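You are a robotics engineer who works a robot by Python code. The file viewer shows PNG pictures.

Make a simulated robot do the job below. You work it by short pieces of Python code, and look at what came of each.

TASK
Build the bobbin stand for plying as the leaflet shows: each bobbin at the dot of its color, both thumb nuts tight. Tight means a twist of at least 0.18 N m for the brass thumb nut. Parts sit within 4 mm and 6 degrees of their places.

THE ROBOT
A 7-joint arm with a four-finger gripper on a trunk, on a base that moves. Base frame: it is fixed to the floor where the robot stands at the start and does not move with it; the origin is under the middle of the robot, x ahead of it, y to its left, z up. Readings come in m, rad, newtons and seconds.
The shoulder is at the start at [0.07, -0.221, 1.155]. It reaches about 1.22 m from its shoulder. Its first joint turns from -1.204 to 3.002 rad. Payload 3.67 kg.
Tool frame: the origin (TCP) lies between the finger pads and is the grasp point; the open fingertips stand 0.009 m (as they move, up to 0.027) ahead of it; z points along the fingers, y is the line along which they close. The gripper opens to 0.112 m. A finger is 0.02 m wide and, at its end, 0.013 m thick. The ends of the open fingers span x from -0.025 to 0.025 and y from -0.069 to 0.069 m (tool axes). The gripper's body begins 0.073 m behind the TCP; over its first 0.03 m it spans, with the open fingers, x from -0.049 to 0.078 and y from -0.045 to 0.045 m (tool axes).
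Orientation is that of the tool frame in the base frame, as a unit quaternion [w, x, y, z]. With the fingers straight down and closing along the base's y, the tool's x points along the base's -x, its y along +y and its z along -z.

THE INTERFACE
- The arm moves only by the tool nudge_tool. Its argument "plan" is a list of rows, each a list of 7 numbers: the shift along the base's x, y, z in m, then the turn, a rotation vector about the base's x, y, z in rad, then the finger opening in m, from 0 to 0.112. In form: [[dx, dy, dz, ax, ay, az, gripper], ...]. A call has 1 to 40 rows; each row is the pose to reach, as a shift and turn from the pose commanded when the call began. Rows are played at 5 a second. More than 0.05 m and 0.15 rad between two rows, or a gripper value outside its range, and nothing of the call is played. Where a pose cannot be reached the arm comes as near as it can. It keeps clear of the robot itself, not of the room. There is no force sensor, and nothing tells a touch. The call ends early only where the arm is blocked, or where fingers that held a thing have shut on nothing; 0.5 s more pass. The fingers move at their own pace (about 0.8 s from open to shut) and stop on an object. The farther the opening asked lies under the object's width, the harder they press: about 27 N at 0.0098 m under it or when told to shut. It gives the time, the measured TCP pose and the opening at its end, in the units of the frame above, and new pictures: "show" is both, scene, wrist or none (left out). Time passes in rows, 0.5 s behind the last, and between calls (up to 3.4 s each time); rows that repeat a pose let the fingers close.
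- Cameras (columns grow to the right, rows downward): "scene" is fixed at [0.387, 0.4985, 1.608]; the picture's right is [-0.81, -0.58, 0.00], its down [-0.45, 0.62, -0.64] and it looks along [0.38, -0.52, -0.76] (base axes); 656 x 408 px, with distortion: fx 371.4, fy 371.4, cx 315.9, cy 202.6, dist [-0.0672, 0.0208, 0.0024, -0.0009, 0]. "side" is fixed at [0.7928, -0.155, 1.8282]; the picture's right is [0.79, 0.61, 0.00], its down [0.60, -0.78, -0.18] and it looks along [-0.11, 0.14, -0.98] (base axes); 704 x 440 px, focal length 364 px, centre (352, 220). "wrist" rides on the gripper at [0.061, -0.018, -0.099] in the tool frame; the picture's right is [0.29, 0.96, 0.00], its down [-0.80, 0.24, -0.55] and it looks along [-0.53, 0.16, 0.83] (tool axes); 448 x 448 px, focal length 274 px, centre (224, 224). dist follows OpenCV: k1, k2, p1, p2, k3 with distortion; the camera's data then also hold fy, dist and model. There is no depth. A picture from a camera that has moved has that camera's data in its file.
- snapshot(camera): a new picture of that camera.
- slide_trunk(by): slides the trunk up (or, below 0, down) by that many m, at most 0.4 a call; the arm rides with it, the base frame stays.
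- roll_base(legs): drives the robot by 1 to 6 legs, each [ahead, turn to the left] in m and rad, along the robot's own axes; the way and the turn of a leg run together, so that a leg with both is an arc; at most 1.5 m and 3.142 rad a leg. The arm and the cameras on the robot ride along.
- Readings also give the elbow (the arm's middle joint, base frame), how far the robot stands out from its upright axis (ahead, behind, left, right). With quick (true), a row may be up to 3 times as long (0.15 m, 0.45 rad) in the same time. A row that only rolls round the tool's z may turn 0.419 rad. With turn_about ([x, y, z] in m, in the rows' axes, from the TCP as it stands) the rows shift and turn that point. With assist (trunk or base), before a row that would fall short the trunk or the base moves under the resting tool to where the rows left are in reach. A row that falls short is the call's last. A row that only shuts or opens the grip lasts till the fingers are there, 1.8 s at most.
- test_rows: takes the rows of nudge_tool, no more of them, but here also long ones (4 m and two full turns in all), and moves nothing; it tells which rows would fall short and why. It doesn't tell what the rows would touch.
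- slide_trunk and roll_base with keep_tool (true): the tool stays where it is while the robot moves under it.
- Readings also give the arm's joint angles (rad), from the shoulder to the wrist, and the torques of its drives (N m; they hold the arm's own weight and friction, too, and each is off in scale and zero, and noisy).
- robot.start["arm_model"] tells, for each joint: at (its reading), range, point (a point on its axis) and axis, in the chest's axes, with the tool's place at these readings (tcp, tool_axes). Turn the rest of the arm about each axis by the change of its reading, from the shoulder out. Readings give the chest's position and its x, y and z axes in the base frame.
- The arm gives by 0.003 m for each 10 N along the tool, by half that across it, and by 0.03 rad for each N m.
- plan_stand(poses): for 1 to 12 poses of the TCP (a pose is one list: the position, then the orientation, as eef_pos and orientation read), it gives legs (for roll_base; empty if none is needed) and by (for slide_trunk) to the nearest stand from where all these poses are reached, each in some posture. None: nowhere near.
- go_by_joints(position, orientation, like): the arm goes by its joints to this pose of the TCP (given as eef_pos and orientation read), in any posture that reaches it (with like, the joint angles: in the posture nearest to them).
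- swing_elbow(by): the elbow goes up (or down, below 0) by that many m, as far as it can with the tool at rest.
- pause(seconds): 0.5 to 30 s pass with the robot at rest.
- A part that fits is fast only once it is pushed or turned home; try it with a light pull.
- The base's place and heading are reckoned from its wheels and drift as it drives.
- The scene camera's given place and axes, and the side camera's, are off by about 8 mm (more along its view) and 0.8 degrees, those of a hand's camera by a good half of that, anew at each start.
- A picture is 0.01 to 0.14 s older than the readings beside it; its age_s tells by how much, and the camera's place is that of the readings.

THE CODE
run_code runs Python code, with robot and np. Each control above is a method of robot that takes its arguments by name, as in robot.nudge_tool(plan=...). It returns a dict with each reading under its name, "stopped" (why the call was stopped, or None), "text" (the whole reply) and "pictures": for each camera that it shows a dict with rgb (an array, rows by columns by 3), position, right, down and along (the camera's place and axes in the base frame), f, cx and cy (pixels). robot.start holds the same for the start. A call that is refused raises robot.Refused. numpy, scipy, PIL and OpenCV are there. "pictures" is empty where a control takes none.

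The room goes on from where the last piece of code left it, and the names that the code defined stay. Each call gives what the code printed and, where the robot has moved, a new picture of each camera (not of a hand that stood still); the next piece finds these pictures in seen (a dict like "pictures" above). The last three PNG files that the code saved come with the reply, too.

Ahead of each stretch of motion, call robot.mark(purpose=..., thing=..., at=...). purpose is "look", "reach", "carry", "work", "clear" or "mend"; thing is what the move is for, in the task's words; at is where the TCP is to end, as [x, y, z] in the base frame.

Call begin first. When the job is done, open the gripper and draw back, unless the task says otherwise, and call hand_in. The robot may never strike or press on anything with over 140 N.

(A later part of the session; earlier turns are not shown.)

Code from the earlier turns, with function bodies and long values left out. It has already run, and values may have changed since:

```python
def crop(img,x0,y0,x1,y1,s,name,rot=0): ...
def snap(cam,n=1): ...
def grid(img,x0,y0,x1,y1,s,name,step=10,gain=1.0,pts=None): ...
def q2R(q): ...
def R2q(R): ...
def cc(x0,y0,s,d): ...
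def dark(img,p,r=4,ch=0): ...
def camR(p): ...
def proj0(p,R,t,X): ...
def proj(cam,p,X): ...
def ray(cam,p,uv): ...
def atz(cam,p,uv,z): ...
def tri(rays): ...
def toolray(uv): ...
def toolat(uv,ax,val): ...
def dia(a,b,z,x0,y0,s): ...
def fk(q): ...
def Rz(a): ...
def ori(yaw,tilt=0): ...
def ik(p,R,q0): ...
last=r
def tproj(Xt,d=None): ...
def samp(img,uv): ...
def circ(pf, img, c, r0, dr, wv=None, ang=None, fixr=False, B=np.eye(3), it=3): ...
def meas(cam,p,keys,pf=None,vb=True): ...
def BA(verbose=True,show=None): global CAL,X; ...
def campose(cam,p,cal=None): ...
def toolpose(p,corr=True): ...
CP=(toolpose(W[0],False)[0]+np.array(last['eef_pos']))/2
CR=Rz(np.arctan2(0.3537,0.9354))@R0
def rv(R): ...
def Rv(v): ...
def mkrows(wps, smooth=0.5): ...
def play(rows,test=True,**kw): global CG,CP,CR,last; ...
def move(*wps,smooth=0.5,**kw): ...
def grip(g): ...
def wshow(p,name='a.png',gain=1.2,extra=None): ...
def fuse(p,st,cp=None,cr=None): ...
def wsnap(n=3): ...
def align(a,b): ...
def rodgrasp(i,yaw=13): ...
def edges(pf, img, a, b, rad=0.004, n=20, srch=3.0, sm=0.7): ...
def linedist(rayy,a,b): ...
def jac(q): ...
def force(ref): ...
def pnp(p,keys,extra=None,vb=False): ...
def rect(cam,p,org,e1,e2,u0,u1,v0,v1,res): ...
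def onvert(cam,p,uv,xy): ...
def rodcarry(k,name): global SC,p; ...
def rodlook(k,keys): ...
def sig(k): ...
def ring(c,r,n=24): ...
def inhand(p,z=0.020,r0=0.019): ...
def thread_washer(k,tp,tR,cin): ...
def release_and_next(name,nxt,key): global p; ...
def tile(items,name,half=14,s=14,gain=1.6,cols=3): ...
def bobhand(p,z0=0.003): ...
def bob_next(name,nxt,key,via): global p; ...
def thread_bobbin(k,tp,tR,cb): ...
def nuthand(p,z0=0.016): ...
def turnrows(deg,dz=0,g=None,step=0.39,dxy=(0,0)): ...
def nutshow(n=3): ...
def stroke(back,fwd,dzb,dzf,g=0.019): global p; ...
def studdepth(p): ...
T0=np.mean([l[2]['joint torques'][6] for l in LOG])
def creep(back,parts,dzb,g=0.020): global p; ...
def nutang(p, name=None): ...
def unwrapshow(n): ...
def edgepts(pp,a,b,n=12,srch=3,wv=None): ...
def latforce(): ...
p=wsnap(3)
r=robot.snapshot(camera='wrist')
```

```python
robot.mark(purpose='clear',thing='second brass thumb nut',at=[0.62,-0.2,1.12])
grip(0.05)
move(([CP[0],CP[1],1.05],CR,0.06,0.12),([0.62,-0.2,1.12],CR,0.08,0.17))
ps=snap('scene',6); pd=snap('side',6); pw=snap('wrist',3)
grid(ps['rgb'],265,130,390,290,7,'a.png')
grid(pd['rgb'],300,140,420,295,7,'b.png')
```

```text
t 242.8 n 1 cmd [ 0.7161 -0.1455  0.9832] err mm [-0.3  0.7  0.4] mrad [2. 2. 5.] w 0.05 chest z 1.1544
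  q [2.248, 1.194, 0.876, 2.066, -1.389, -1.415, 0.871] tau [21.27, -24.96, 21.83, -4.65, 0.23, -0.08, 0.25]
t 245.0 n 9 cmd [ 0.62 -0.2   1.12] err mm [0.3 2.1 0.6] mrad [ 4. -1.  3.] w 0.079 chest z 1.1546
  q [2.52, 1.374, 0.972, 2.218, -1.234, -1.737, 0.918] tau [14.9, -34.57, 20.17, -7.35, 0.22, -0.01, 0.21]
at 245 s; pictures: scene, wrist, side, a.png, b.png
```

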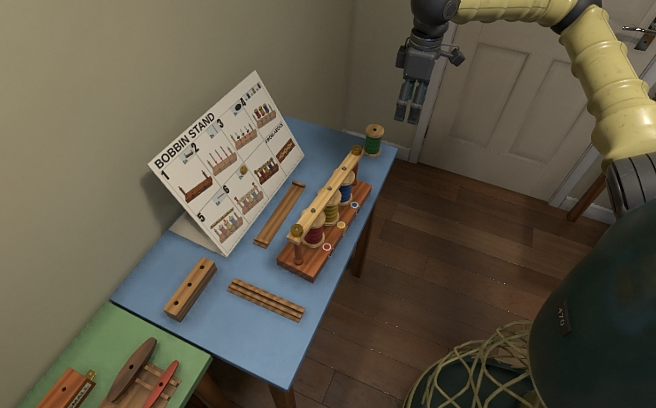

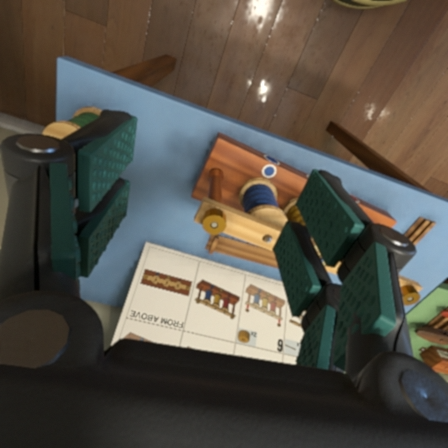

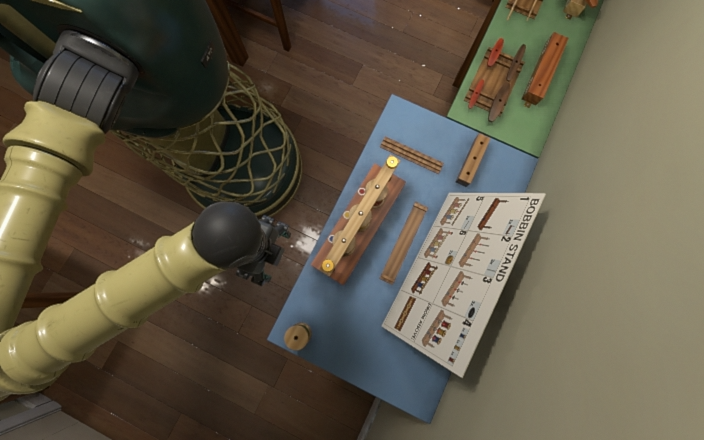

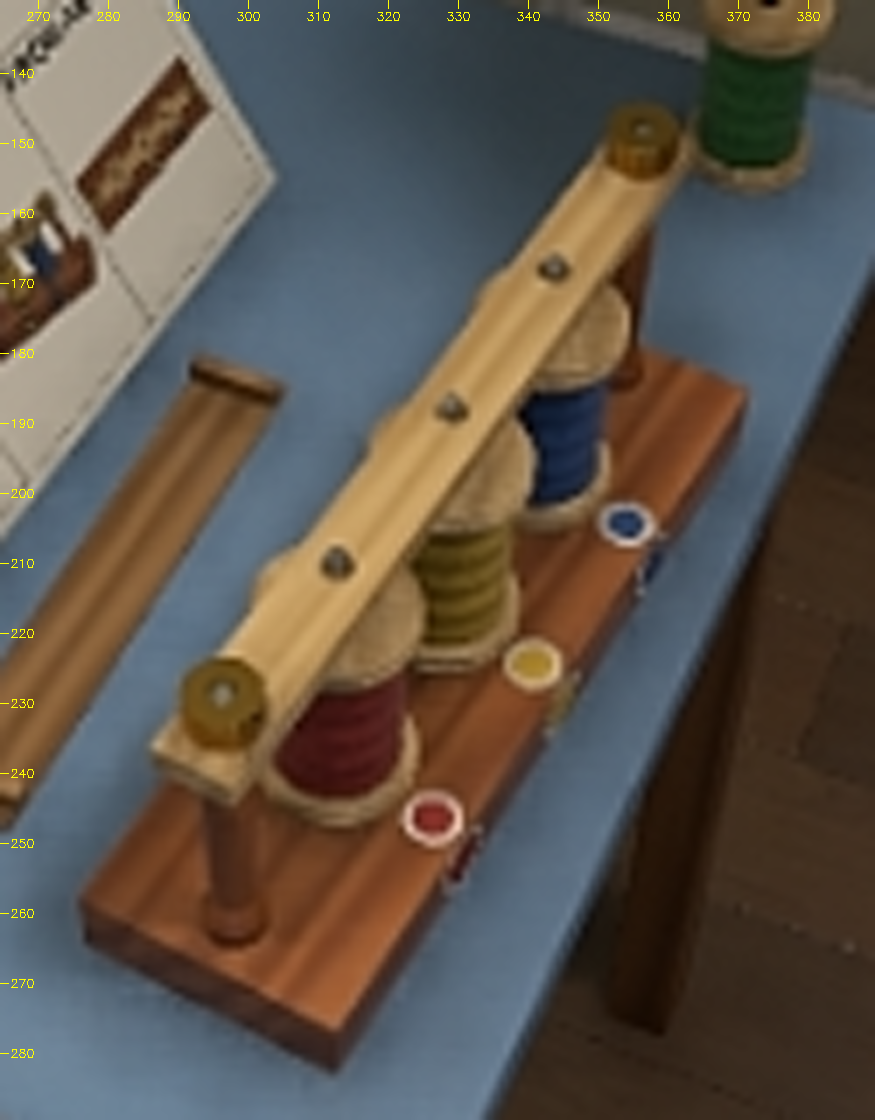

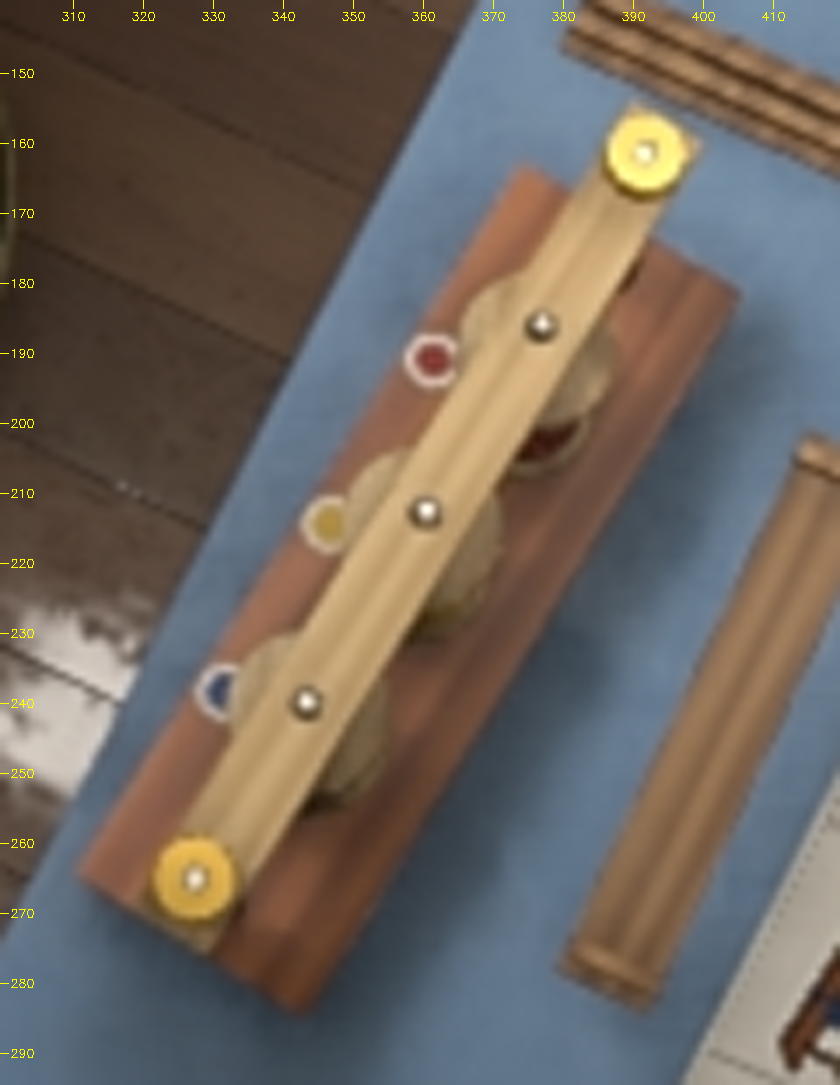

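```python
meas('scene',ps,['dB','dY','dR'])
from PIL import Image
s0=robot.start['pictures']; print(s0.keys())
im=np.concatenate([s0['scene']['rgb'][60:400,100:420],ps['rgb'][60:400,100:420].astype(np.uint8)],1)
Image.fromarray(im.astype(np.uint8)).resize((im.shape[1]*2+320,int(im.shape[0]*2.5)),Image.LANCZOS).save('a.png')
grid(pw['rgb'],130,110,440,350,4,'b.png')
```

```text
dB [-0.4  0.2] r 11.1 e 0.12 | dY [0.5 0.3] r 11.16 e 0.13 | dR [ 0.7 -0.2] r 11.19 e 0.16 | 
dict_keys(['scene', 'wrist', 'side'])
at 245 s; pictures: a.png, b.png
```

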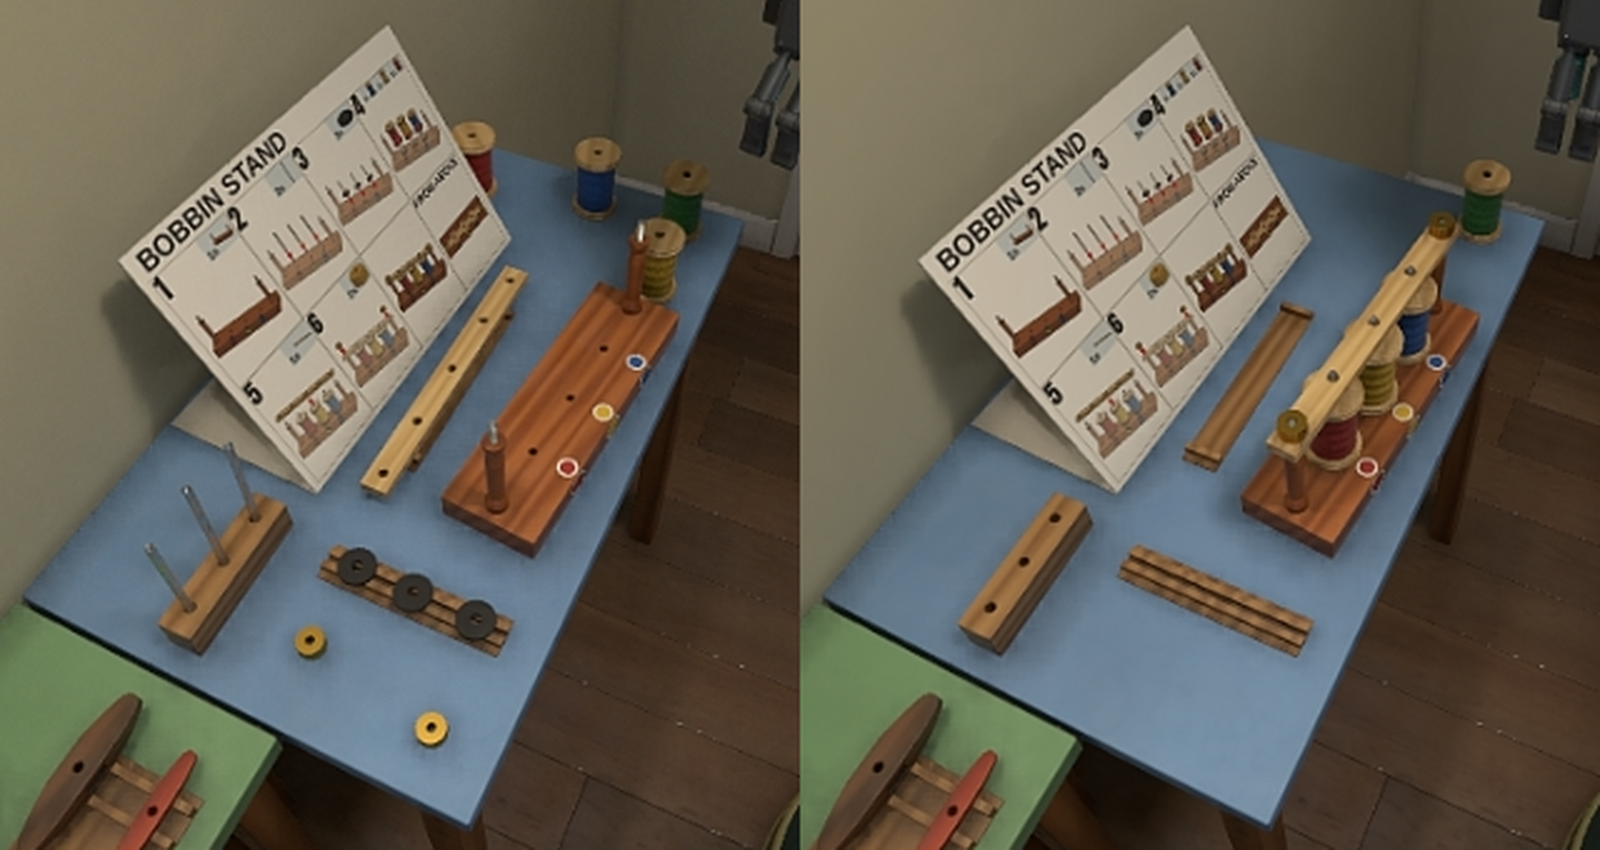

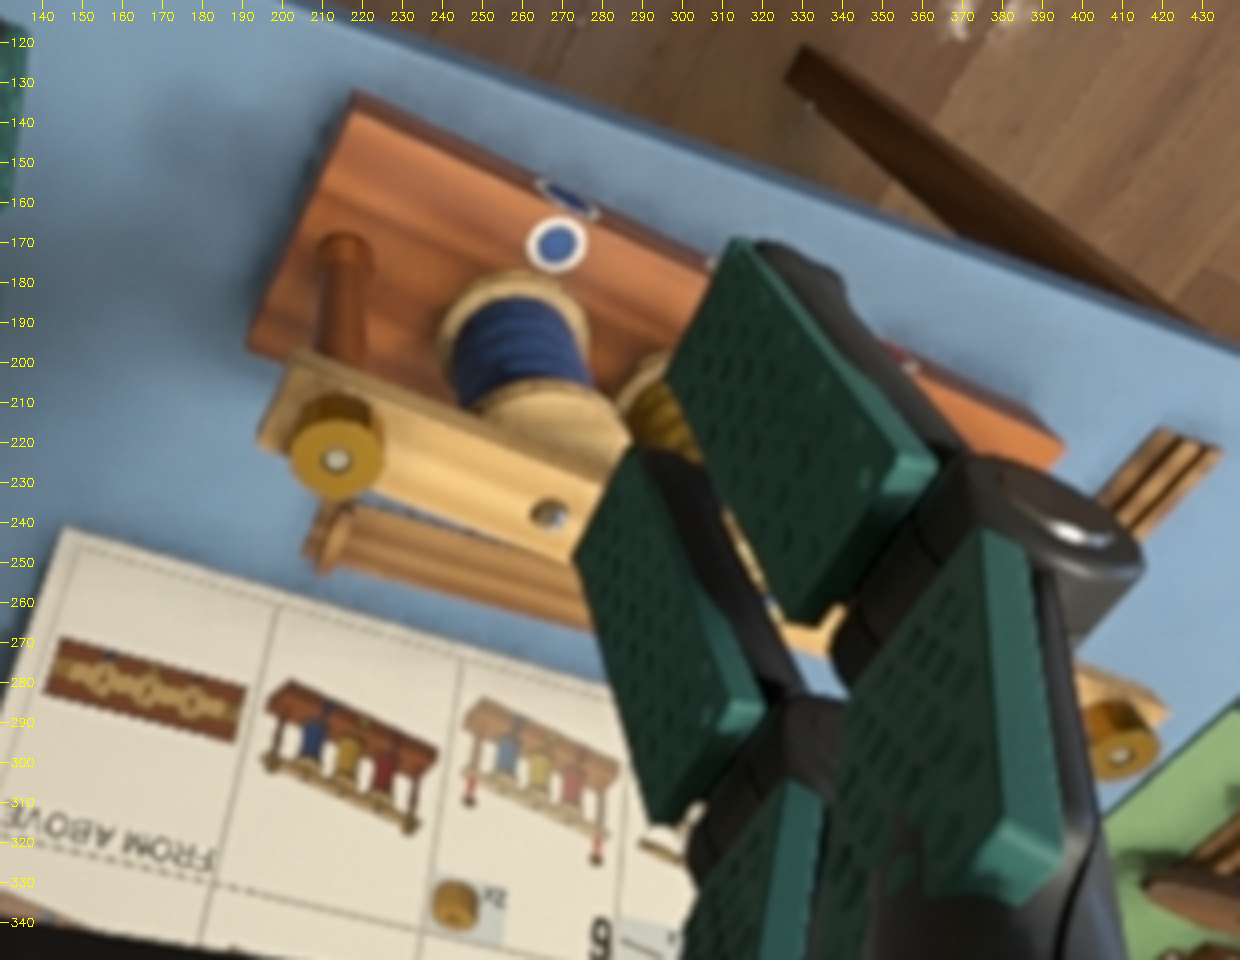

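Request:
hand_in()

```text
Handed in.
```

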